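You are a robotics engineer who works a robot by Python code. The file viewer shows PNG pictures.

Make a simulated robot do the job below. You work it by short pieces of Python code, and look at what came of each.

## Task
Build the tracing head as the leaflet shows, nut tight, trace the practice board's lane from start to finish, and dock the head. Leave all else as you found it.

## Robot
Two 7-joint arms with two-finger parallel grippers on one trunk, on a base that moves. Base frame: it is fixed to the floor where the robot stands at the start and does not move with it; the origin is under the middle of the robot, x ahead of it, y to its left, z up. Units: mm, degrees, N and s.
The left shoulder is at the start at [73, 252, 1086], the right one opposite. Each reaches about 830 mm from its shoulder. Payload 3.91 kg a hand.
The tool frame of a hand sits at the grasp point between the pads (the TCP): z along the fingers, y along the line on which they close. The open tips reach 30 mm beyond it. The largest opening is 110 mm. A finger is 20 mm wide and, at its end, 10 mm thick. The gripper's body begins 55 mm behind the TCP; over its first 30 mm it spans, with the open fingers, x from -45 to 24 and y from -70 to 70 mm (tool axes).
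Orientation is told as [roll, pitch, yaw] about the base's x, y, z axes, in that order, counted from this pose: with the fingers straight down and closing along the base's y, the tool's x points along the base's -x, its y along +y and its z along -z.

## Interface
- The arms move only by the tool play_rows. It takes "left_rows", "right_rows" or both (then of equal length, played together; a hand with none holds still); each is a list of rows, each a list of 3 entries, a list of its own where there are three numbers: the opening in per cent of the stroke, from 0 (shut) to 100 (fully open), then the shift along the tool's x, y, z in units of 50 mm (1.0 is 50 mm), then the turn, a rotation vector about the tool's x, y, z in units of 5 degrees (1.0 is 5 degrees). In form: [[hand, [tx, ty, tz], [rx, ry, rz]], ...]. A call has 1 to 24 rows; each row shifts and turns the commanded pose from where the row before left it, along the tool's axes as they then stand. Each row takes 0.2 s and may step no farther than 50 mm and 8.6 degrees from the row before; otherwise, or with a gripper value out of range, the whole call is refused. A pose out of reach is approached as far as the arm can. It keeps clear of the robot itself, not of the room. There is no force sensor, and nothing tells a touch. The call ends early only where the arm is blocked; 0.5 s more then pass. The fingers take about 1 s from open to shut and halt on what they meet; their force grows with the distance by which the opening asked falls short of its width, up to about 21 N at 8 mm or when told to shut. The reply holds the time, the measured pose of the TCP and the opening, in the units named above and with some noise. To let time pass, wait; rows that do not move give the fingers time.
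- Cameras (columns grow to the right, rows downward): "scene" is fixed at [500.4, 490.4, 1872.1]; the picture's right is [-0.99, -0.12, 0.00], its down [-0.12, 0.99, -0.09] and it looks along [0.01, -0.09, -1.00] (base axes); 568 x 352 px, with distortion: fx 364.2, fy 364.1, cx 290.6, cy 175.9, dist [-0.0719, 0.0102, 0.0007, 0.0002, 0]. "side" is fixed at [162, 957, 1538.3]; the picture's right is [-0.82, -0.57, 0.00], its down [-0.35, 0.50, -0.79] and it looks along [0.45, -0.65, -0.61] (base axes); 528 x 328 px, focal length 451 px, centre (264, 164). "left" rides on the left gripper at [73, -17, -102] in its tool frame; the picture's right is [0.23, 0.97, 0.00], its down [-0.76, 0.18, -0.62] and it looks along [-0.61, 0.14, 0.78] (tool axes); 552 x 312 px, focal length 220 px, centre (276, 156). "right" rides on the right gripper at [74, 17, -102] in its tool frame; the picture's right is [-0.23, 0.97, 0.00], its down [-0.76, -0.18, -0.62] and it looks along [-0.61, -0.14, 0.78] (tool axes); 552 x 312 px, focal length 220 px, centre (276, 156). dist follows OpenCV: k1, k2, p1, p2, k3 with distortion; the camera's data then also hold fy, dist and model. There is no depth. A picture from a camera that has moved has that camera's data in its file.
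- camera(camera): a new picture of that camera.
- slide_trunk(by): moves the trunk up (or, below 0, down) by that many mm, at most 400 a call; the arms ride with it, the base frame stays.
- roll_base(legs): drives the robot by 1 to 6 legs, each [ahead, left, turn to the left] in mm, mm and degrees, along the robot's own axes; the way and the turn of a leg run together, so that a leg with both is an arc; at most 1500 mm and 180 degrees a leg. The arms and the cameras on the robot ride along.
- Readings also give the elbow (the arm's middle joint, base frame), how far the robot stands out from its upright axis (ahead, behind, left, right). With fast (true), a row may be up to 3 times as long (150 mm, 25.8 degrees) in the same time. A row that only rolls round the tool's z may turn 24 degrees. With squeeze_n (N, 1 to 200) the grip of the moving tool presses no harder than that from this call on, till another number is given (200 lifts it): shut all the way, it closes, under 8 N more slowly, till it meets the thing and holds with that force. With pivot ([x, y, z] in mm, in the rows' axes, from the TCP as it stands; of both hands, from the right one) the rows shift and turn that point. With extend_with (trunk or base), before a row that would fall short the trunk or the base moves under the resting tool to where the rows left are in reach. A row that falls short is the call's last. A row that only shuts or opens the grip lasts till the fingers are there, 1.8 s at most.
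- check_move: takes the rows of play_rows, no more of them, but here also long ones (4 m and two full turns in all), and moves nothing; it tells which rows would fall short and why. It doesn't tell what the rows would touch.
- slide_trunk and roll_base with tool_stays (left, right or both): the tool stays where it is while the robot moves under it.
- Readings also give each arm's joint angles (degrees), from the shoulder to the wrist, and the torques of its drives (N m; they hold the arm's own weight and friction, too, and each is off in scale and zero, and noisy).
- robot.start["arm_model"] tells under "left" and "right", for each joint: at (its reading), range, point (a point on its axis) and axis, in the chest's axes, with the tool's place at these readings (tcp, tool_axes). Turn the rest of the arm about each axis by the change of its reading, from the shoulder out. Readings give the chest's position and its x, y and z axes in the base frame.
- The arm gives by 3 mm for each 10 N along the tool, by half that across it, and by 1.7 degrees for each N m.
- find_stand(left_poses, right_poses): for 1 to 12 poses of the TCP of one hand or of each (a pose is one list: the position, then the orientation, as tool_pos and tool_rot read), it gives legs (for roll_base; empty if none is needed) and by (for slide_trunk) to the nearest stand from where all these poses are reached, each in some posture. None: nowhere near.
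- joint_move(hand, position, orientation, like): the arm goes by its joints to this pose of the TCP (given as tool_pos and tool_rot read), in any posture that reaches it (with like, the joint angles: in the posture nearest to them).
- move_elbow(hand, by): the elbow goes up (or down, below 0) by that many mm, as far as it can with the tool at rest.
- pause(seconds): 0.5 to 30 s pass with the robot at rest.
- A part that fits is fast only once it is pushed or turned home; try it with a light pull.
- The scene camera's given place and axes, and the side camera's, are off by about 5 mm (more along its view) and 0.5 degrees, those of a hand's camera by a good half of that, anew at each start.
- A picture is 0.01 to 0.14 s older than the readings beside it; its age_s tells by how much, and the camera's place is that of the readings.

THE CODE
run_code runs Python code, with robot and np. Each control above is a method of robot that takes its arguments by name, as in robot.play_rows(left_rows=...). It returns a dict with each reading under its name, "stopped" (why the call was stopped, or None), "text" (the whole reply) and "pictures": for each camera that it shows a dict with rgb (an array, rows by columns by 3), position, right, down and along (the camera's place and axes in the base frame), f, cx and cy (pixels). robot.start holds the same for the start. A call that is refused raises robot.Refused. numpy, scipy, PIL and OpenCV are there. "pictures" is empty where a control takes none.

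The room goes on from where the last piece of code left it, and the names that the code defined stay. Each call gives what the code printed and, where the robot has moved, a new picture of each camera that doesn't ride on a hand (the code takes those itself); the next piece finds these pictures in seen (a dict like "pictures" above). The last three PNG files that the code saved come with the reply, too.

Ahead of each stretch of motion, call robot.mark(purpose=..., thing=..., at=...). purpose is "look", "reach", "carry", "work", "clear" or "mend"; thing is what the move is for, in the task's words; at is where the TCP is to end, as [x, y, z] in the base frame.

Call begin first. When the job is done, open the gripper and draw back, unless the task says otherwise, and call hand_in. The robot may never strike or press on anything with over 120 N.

Request:
begin()

```text
The code runs in /workdir/runs/start0.
time: 0.0
left_tool_pos: [369.0, 464.3, 1112.1]
left_tool_rot: [0.0, -0.2, 0.1]
left_opening: 110.0
left_joint angles: [40.5, 118.5, 7.3, 108.4, 122.4, -96.5, 19.8]
left_joint torques: [7.12, 12.26, 7.79, -2.25, 0.0, 0.02, -0.07]
left_elbow: [74.2, 542.4, 1251.3]
right_tool_pos: [365.6, 14.4, 1176.5]
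right_tool_rot: [0.0, 0.0, 0.0]
right_opening: 110.1
right_joint angles: [155.6, 10.0, -79.1, 92.8, -53.9, 103.0, -89.6]
right_joint torques: [14.01, 1.77, 6.74, -3.98, -0.22, -0.09, -0.09]
right_elbow: [344.5, -282.2, 1282.0]
trunk travel left (down, up): [-350.0, 164.0]
robot x, y, heading: [1.9, -1.5, 0.0]
stands out: [430.0, 306.0, 619.0, 342.0]
chest position: [55.0, 0.7, 1095.7]
chest axes: [[0.8595, 0.0, -0.5112], [0.0, 1.0, 0.0], [0.5112, 0.0, 0.8595]]
at 0 s; pictures: scene, side
```

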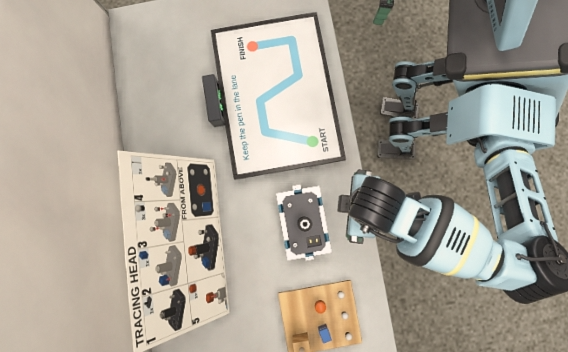

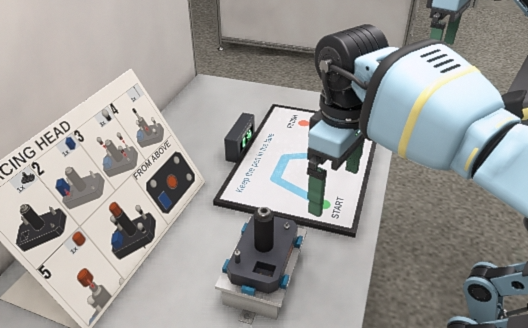

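```python
from PIL import Image
import numpy as np, cv2, json
print(robot.start.keys())
for k,v in robot.start.items():
    if k not in('pictures','text'): print(k, v)
def save(p,name,s=2,crop=None):
    im=Image.fromarray(np.asarray(p['rgb']).astype(np.uint8))
    if crop: im=im.crop(crop)
    im=im.resize((int(im.width*s),int(im.height*s)),Image.LANCZOS); im.save(name)
pl=robot.camera(camera='left'); pr=robot.camera(camera='right')
print(pl['text'])
L=pl['pictures']['left']; R=pr['pictures']['right']
print({k:v for k,v in L.items() if k!='rgb'})
save(L,'l.png',2.5); save(R,'r.png',2.5)
save(robot.start['pictures']['scene'],'s.png',3)
```

```text
dict_keys(['stopped', 'text', 'time', 'left_tool_pos', 'left_tool_rot', 'left_opening', 'left_joint angles', 'left_joint torques', 'left_elbow', 'right_tool_pos', 'right_tool_rot', 'right_opening', 'right_joint angles', 'right_joint torques', 'right_elbow', 'trunk travel left (down, up)', 'robot x, y, heading', 'stands out', 'chest position', 'chest axes', 'pictures', 'arm_model'])
stopped None
time 0.0
left_tool_pos [369.0, 464.3, 1112.1]
left_tool_rot [0.0, -0.2, 0.1]
left_opening 110.0
left_joint angles [40.5, 118.5, 7.3, 108.4, 122.4, -96.5, 19.8]
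left_joint torques [7.12, 12.26, 7.79, -2.25, 0.0, 0.02, -0.07]
left_elbow [74.2, 542.4, 1251.3]
right_tool_pos [365.6, 14.4, 1176.5]
right_tool_rot [0.0, 0.0, 0.0]
right_opening 110.1
right_joint angles [155.6, 10.0, -79.1, 92.8, -53.9, 103.0, -89.6]
right_joint torques [14.01, 1.77, 6.74, -3.98, -0.22, -0.09, -0.09]
right_elbow [344.5, -282.2, 1282.0]
trunk travel left (down, up) [-350.0, 164.0]
robot x, y, heading [1.9, -1.5, 0.0]
stands out [430.0, 306.0, 619.0, 342.0]
chest position [55.0, 0.7, 1095.7]
chest axes [[0.8595, 0.0, -0.5112], [0.0, 1.0, 0.0], [0.5112, 0.0, 0.8595]]
arm_model {'left': {'at': [40.5, 118.46, 7.26, 108.43, 122.44, -96.55, 19.8], 'range': [[-66.0, 170.0], [-23.0, 147.0], [-147.0, 147.0], [2.0, 144.0], [-164.0, 164.0], [-115.0, 115.0], [-172.0, 172.0]], 'point': [[20.0, 182.0, 0.0], [20.0, 252.0, 0.0], [-10.9, 339.8, 36.2], [-62.6, 542.8, 142.5], [8.3, 534.3, 216.4], [164.0, 464.3, 336.9], [192.1, 464.3, 289.7]], 'axis': [[0.0, -1.0, 0.0], [0.7604, 0.0, 0.6495], [0.3096, -0.8791, -0.3624], [0.6625, 0.4728, -0.581], [-0.745, 0.3351, -0.5769], [-0.2895, -0.9414, -0.173], [-0.5122, -0.0003, 0.8589]], 'slides': [False, False, False, False, False, False, False], 'tcp': [261.3, 464.3, 173.7], 'tool_axes': [[-0.8589, -0.0015, -0.5122], [-0.0015, 1.0, -0.0005], [0.5122, 0.0003, -0.8589]]}, 'right': {'at': [155.63, 10.04, -79.13, 92.82, -53.89, 102.95, -89.59], 'range': [[-66.0, 170.0], [-23.0, 147.0], [-147.0, 147.0], [2.0, 144.0], [-164.0, 164.0], [-115.0, 115.0], [-172.0, 172.0]], 'point': [[20.0, -182.0, 0.0], [20.0, -252.0, 0.0], [60.6, -269.4, 89.5], [152.2, -281.0, 305.5], [152.3, -189.0, 351.3], [127.1, 14.5, 390.9], [155.2, 14.5, 343.7]], 'axis': [[0.0, -1.0, 0.0], [0.9109, 0.0, -0.4127], [0.4064, -0.1744, 0.8969], [-0.9081, -0.1856, 0.3753],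 [-0.1209, 0.9744, 0.1894], [-0.859, -0.0071, -0.5118], [0.5119, 0.0005, -0.8591]], 'slides': [False, False, False, False, False, False, False], 'tcp': [224.3, 14.6, 227.7], 'tool_axes': [[-0.8591, 0.0, -0.5119], [-0.0002, 1.0, 0.0004], [0.5119, 0.0005, -0.8591]]}}
taken
{'position': array([ 295.1,  446. , 1213.4]), 'right': array([-0.2302,  0.9732,  0.0015]), 'down': array([0.7598, 0.1787, 0.6251]), 'along': array([ 0.608 ,  0.145 , -0.7805]), 'f': 220.2, 'cx': 276.0, 'cy': 156.0, 'age_s': 0.086}
at 0 s; pictures: l.png, r.png, s.png
```

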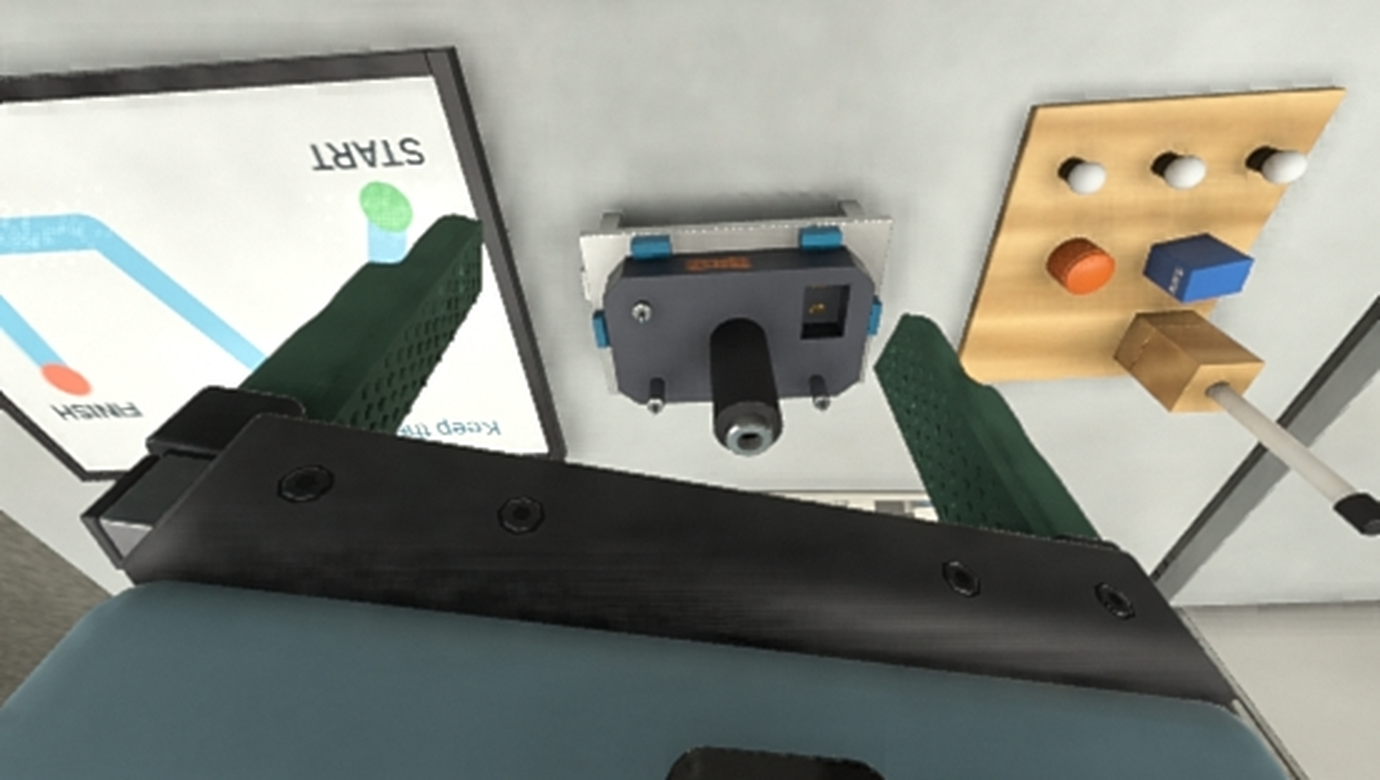

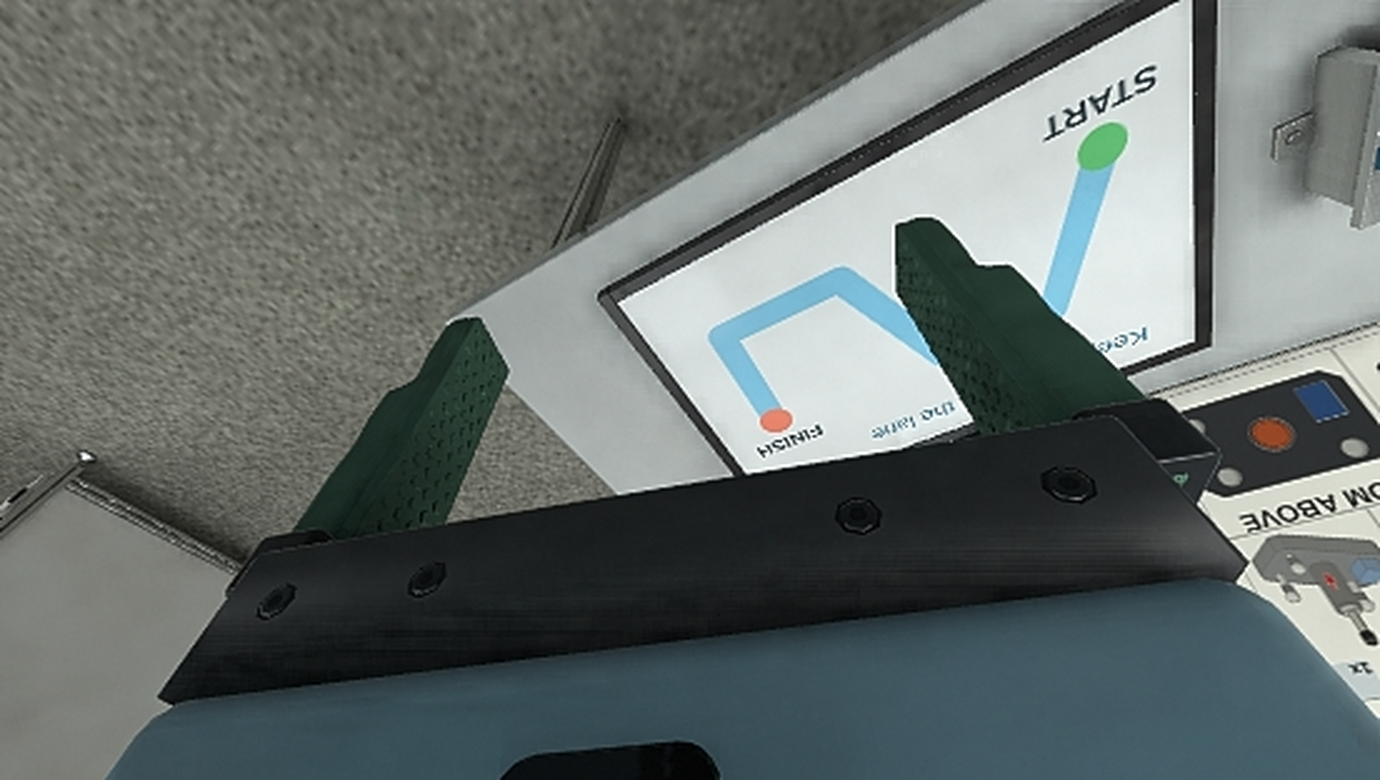

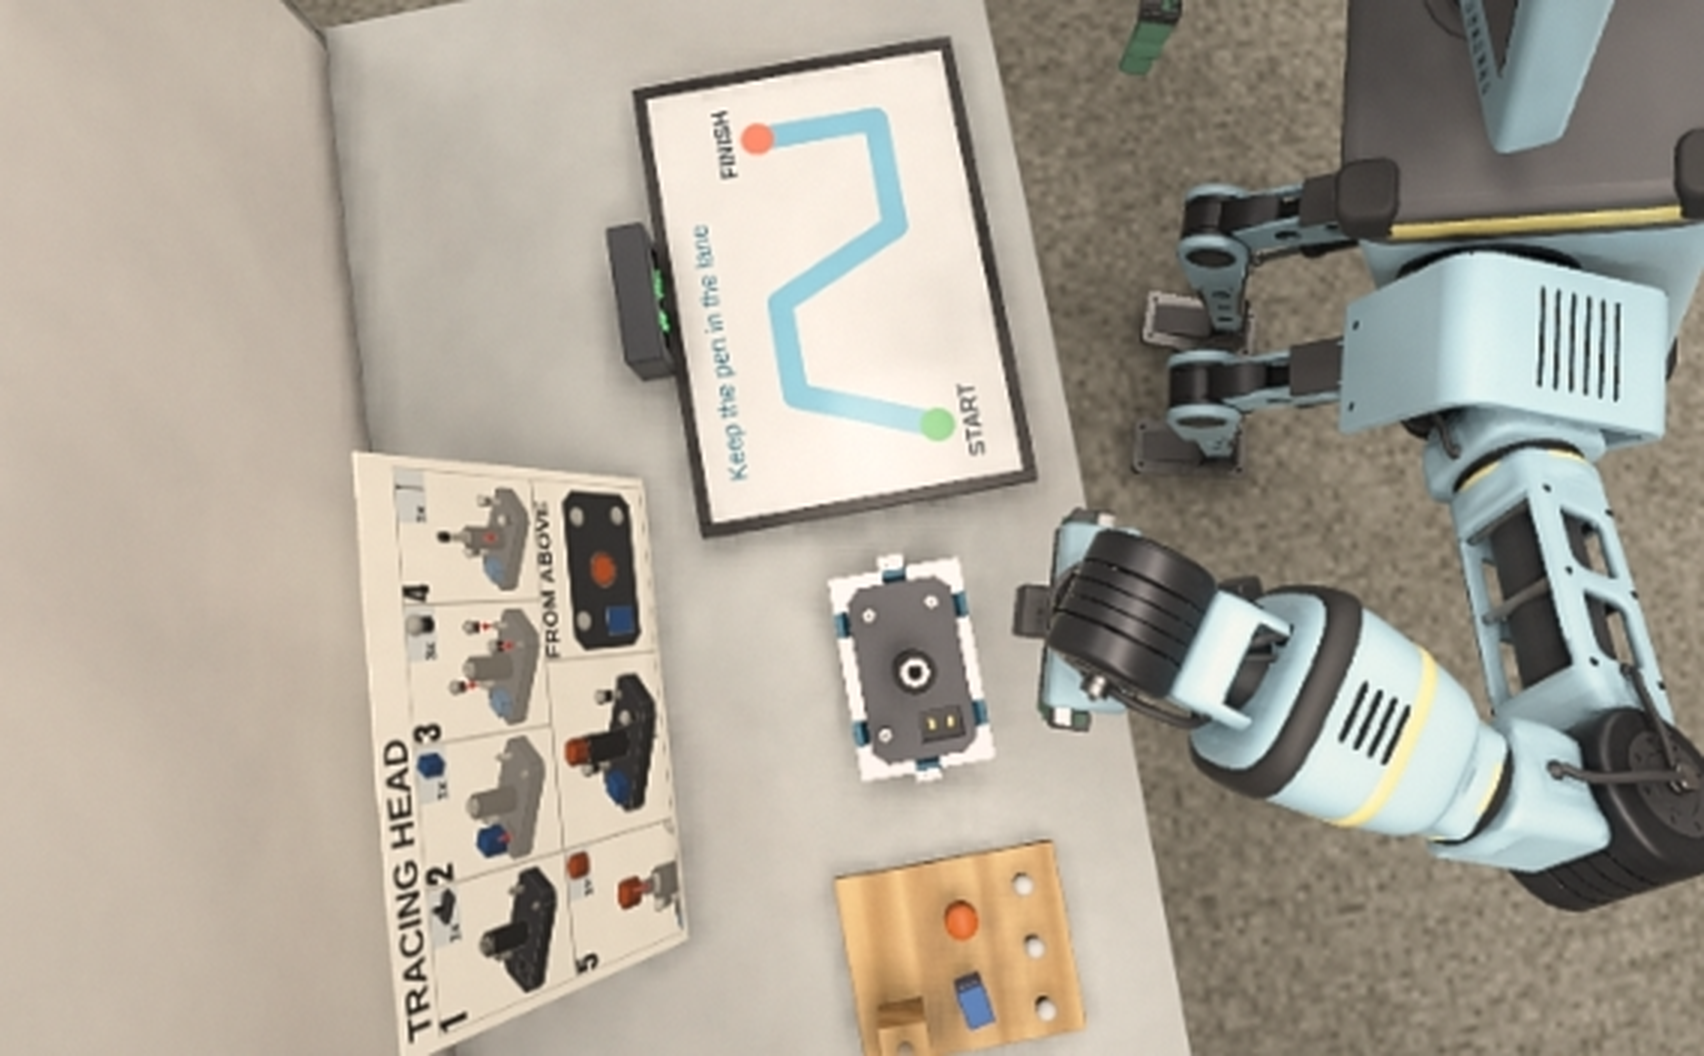

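```python
def grab(cam,n=8):
    ps=[robot.camera(camera=cam)['pictures'][cam] for i in range(n)]
    p=dict(ps[-1]); p['rgb']=np.mean([np.asarray(q['rgb']).astype(float) for q in ps],0)
    for k in('position','right','down','along'):
        p[k]=np.mean([q[k] for q in ps],0)
    return p
S0=grab('scene',12); D0=grab('side',12); L0=grab('left',12); R0=grab('right',12)
print({k:v for k,v in S0.items() if k!='rgb'});print({k:v for k,v in D0.items() if k!='rgb'});print({k:v for k,v in R0.items() if k!='rgb'})
save(D0,'d.png',3)
def warp(p,src,size,name):
    w,h=size
    M=cv2.getPerspectiveTransform(np.float32(src),np.float32([[0,0],[w,0],[w,h],[0,h]]))
    o=cv2.warpPerspective(p['rgb'].astype(np.float32),M,(w,h),flags=cv2.INTER_LANCZOS4)
    Image.fromarray(np.clip(o,0,255).astype(np.uint8)).save(name)
warp(S0,[(134,356),(117.5,150),(214,159),(229,312)],(1600,1100),'leaf_s.png')
save(D0,'leaf_d.png',6,(0,60,215,328))
```

```text
{'position': array([ 500.4,  490.4, 1872.1]), 'right': array([-0.993 , -0.1181,  0.    ]), 'down': array([-0.1175,  0.9887, -0.0935]), 'along': array([ 0.011 , -0.0928, -0.9956]), 'f': 364.2, 'cx': 290.6, 'cy': 175.9, 'fy': 364.1, 'dist': array([-0.0719,  0.0102,  0.0007,  0.0002,  0.    ]), 'model': 'radial', 'age_s': 0.092}
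{'position': array([ 162. ,  957. , 1538.3]), 'right': array([-0.8207, -0.5714,  0.    ]), 'down': array([-0.3503,  0.5032, -0.7899]), 'along': array([ 0.4513, -0.6483, -0.6132]), 'f': 450.6, 'cx': 264.0, 'cy': 164.0, 'age_s': 0.099}
{'position': array([ 292.7,   31.8, 1278. ]), 'right': array([ 0.2266,  0.9739, -0.0017]), 'down': array([ 0.7618, -0.1762,  0.6234]), 'along': array([ 0.6069, -0.1426, -0.7819]), 'f': 220.2, 'cx': 276.0, 'cy': 156.0, 'age_s': 0.117}
at 0 s; pictures: d.png, leaf_s.png, leaf_d.png
```

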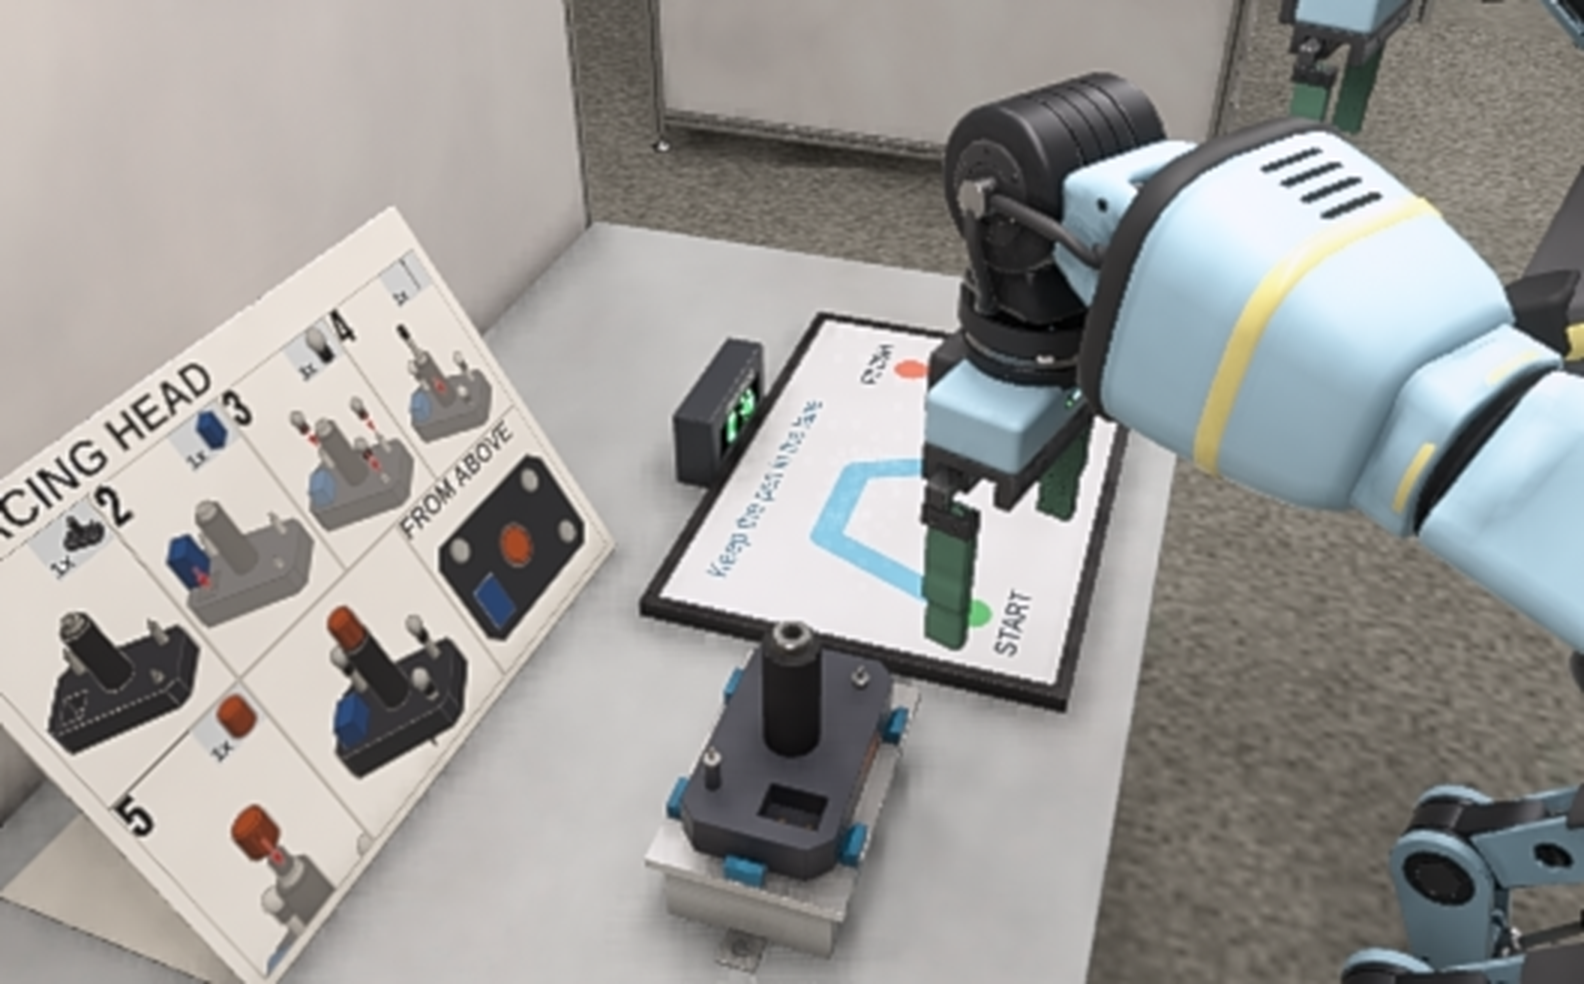

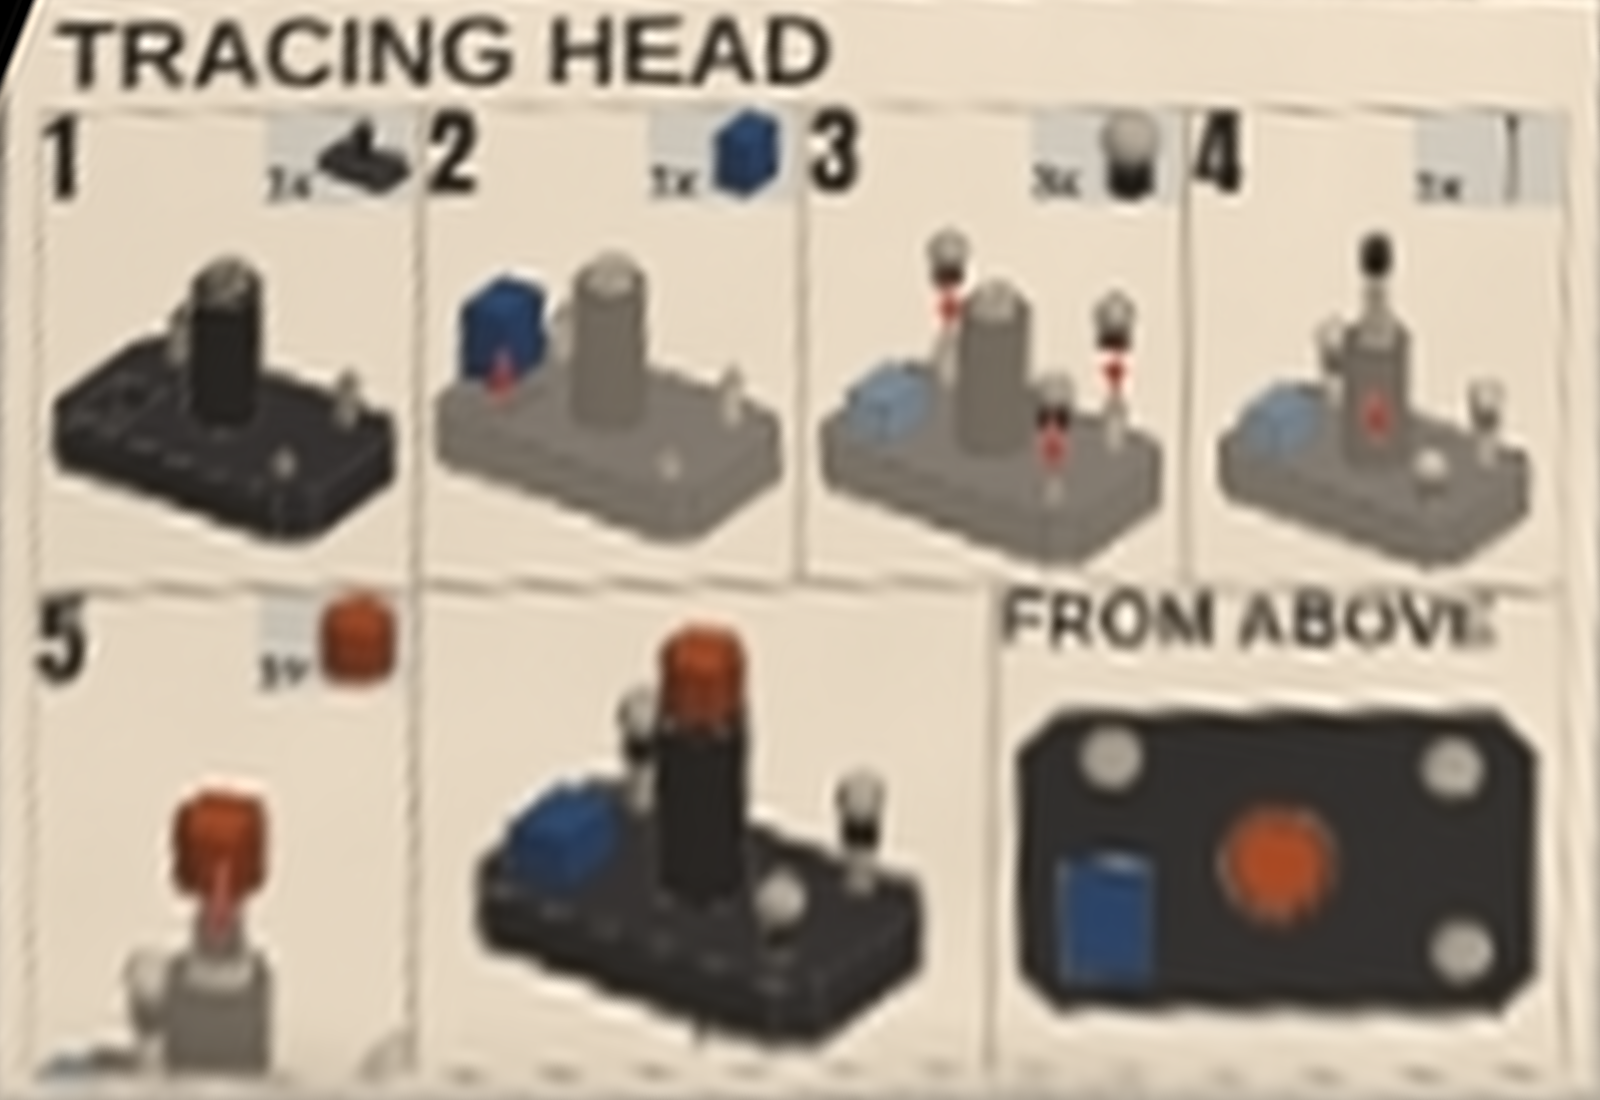

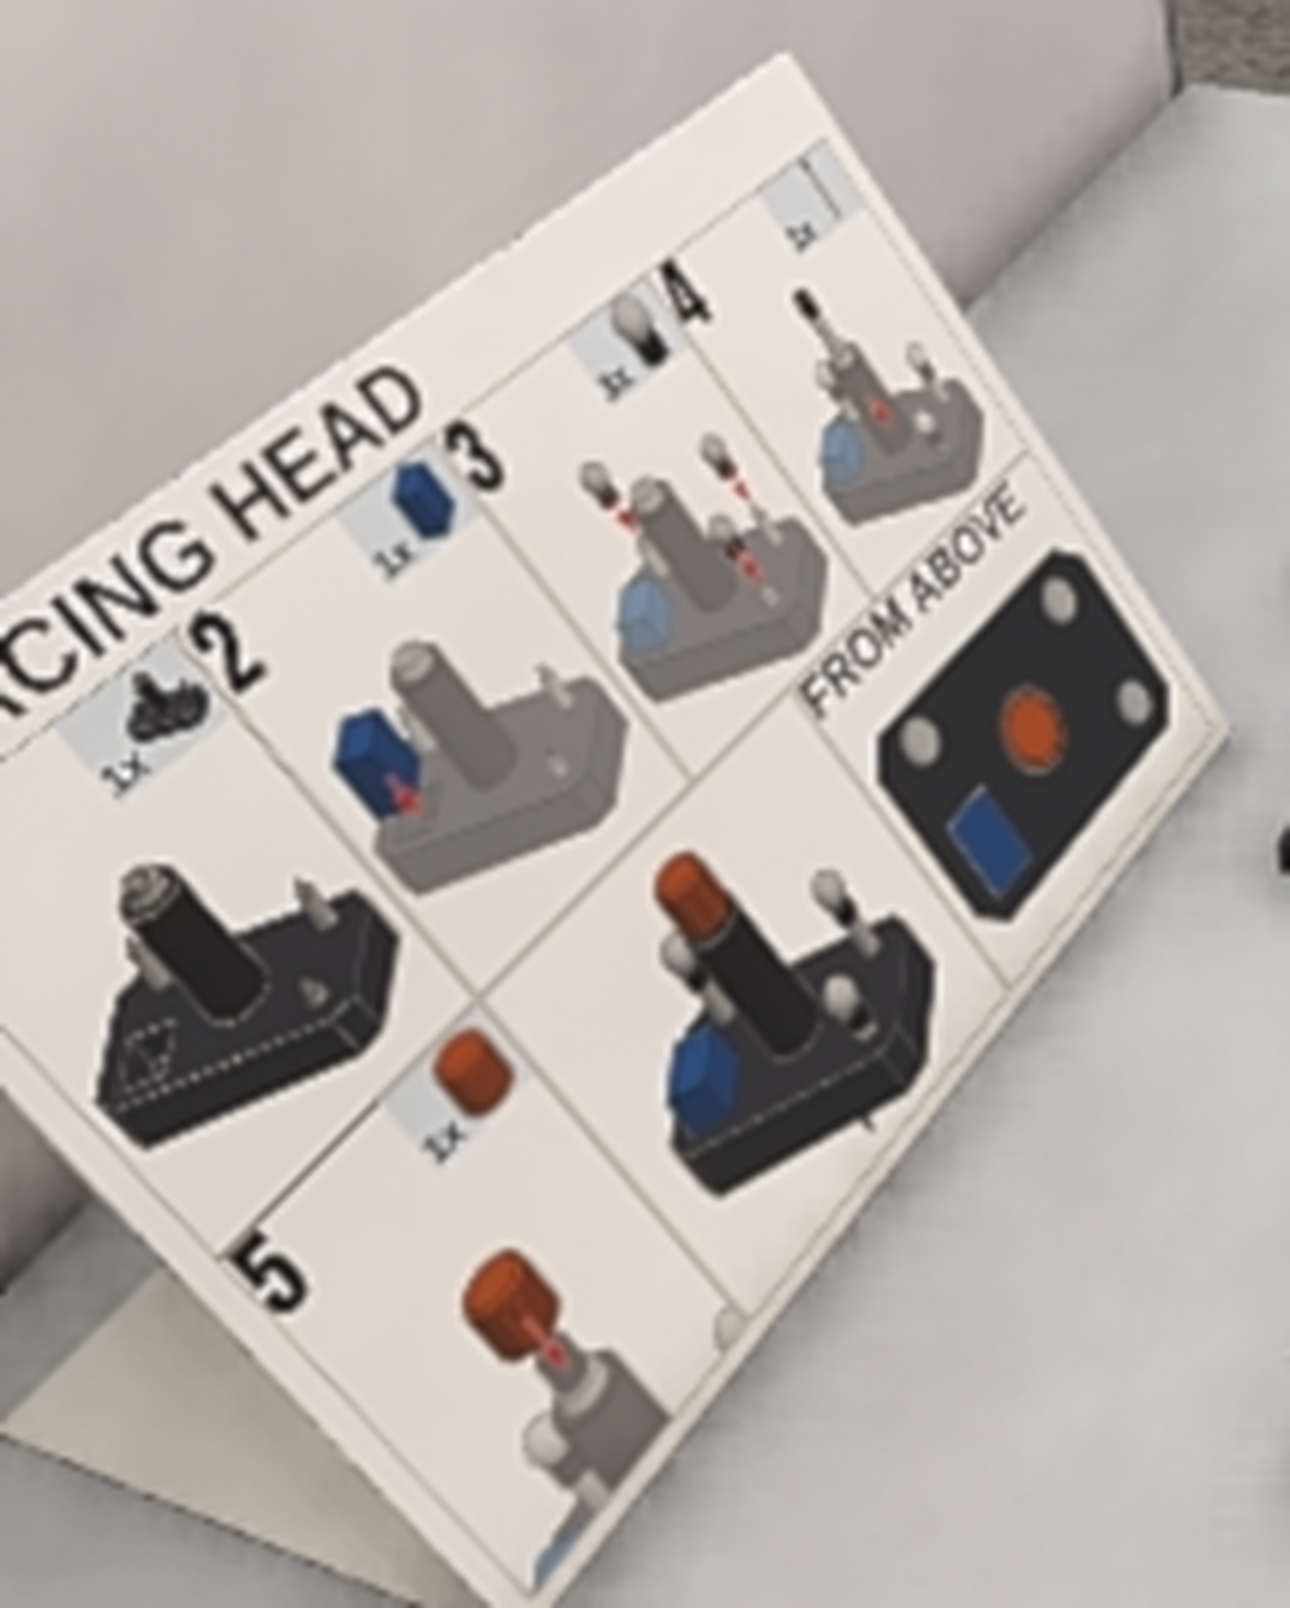

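```python
from PIL import ImageDraw
def ray(p,u,v):
    fy=p.get('fy',p['f'])
    if 'dist' in p and p['dist'] is not None:
        K=np.array([[p['f'],0,p['cx']],[0,fy,p['cy']],[0,0,1]])
        x,y=cv2.undistortPoints(np.array([[[u,v]]],float),K,np.array(p['dist'],float))[0,0]
    else: x,y=(u-p['cx'])/p['f'],(v-p['cy'])/fy
    d=x*np.array(p['right'])+y*np.array(p['down'])+np.array(p['along'])
    return np.array(p['position'],float),d/np.linalg.norm(d)
def proj(p,X):
    X=np.atleast_2d(np.array(X,float))-p['position']
    z=X@p['along']; x=X@p['right']/z; y=X@p['down']/z
    if 'dist' in p and p['dist'] is not None:
        k1,k2,p1,p2,k3=p['dist']; r2=x*x+y*y; c=1+k1*r2+k2*r2**2+k3*r2**3
        x,y=x*c+2*p1*x*y+p2*(r2+2*x*x), y*c+p1*(r2+2*y*y)+2*p2*x*y
    return np.stack([p['cx']+p['f']*x,p['cy']+p.get('fy',p['f'])*y],1)
def onz(p,u,v,z):
    o,d=ray(p,u,v); return o+d*(z-o[2])/d[2]
def tri(*obs):
    A=np.zeros((3,3));b=np.zeros(3); rs=[]
    for p,u,v in obs:
        o,d=ray(p,u,v); M=np.eye(3)-np.outer(d,d); A+=M;b+=M@o; rs.append((o,M))
    X=np.linalg.solve(A,b)
    return X.round(1),[round(float(np.linalg.norm(M@(X-o))),1) for o,M in rs]
def zoom(p,name,box,s=8,step=10,pts=None,gamma=1.0,lines=None):
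    # grid labels in continuous coordinates (pixel i spans i..i+1)
    x0,y0,x1,y1=box
    a=np.clip(np.asarray(p['rgb']).astype(np.float32),0,255)
    a=255*(a/255)**gamma
    H,W=a.shape[:2]
    M=np.float32([[1/s,0,x0-0.5+0.5/s],[0,1/s,y0-0.5+0.5/s]])
    o=cv2.warpAffine(a,M,(int((x1-x0)*s),int((y1-y0)*s)),flags=cv2.INTER_CUBIC|cv2.WARP_INVERSE_MAP)
    im=Image.fromarray(np.clip(o,0,255).astype(np.uint8)); d=ImageDraw.Draw(im)
    if step:
      for x in range(int(np.ceil(x0/step)*step),int(x1),step):
        d.line([((x-x0)*s,0),((x-x0)*s,8)],fill=(255,0,0)); d.text(((x-x0)*s+2,8),str(x),fill=(255,0,0))
        for y in range(int(np.ceil(y0/step)*step),int(y1),step):
            d.ellipse([(x-x0)*s-1,(y-y0)*s-1,(x-x0)*s+1,(y-y0)*s+1],fill=(255,0,255))
      for y in range(int(np.ceil(y0/step)*step),int(y1),step):
        d.line([(0,(y-y0)*s),(8,(y-y0)*s)],fill=(255,0,0)); d.text((10,(y-y0)*s-4),str(y),fill=(255,0,0))
    if pts is not None:
        for u,v in pts:
            X,Y=(u-x0)*s,(v-y0)*s; d.line([(X-5,Y),(X+5,Y)],fill=(0,255,0)); d.line([(X,Y-5),(X,Y+5)],fill=(0,255,0))
    if lines is not None:
        for l in lines:
            d.line([((u-x0)*s,(v-y0)*s) for u,v in l],fill=(0,255,0))
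    im.save(name); return im
zoom(L0,'a.png',(220,70,370,190),10,gamma=0.7)
zoom(L0,'b.png',(375,25,552,220),7,gamma=0.8)
zoom(S0,'c.png',(260,175,380,352),8,gamma=0.8)
```

```text
at 0 s; pictures: a.png, b.png, c.png
```

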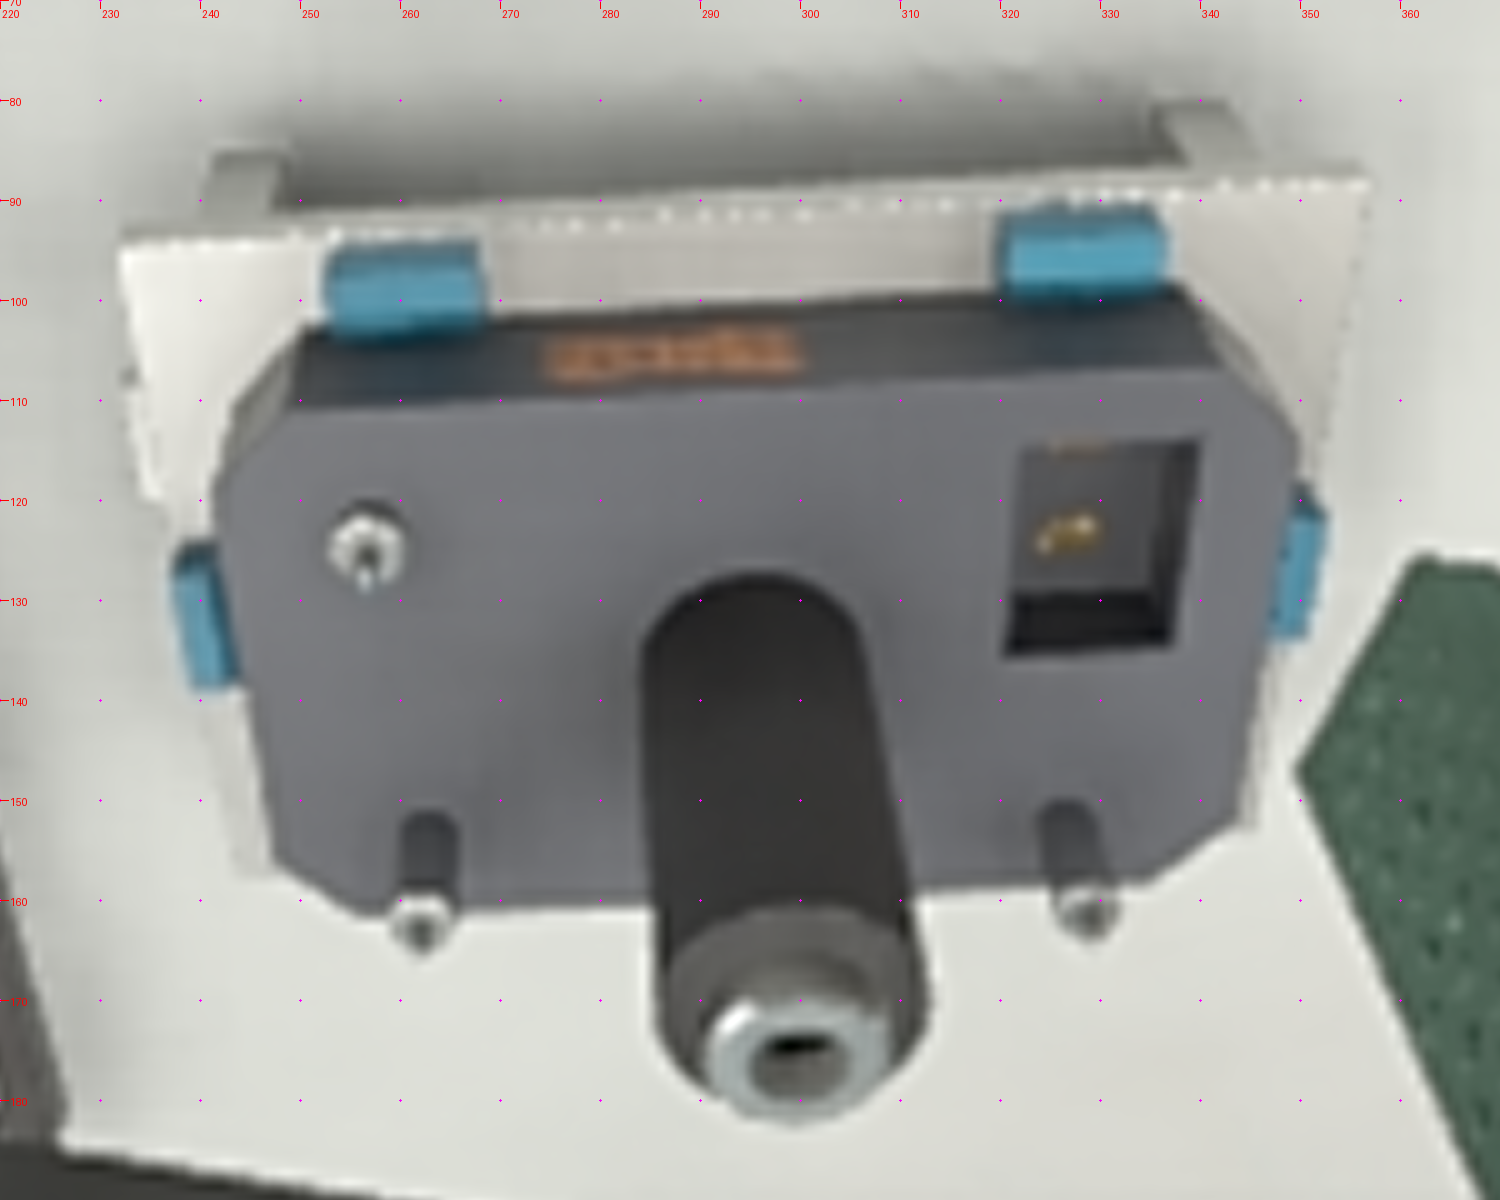

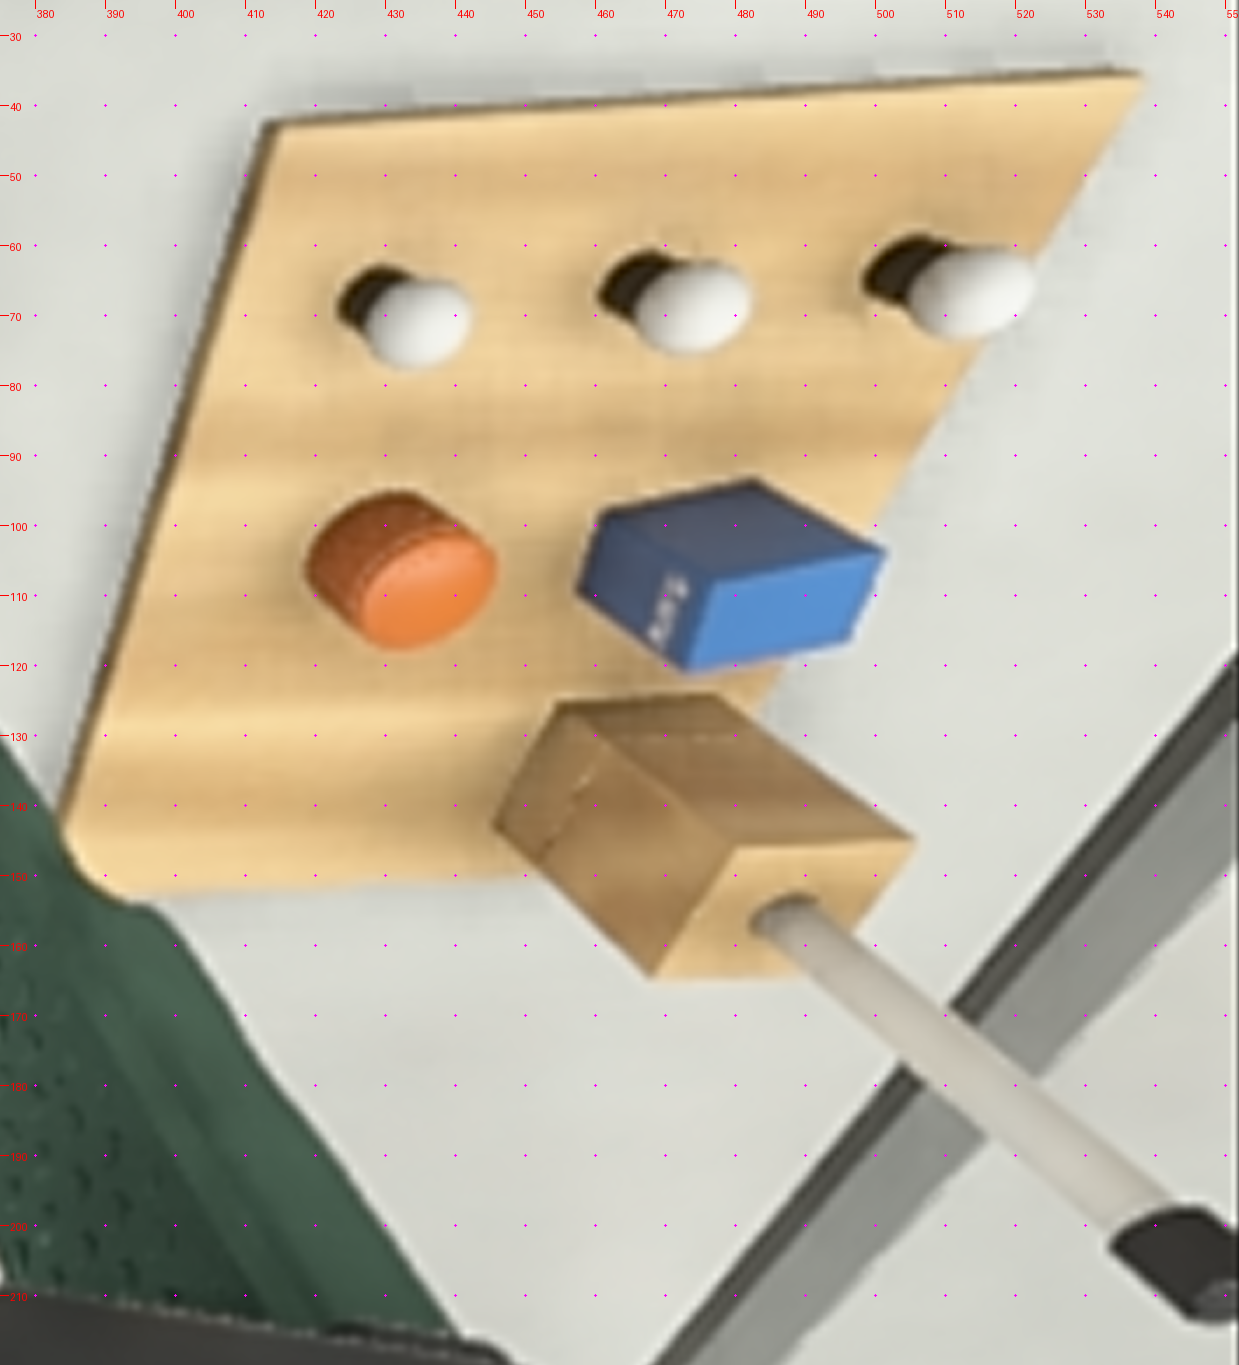

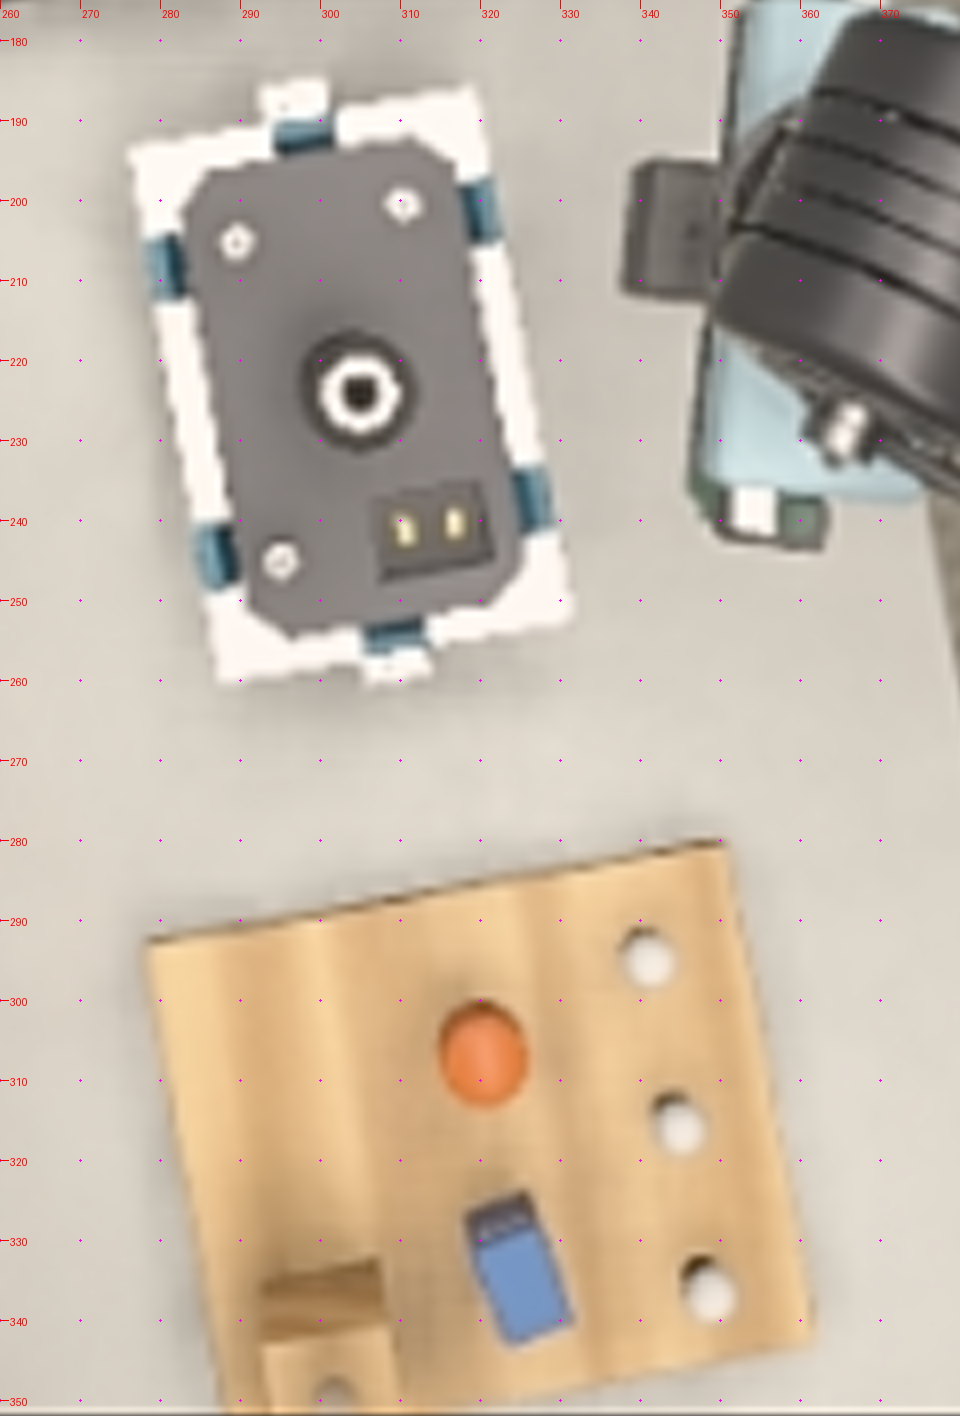

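```python
zoom(D0,'a.png',(205,195,320,328),10,gamma=0.7)
zoom(S0,'b.png',(195,0,360,190),7,gamma=1)
zoom(R0,'c.png',(225,0,552,220),4.5,gamma=1)
```

```text
at 0 s; pictures: a.png, b.png, c.png
```

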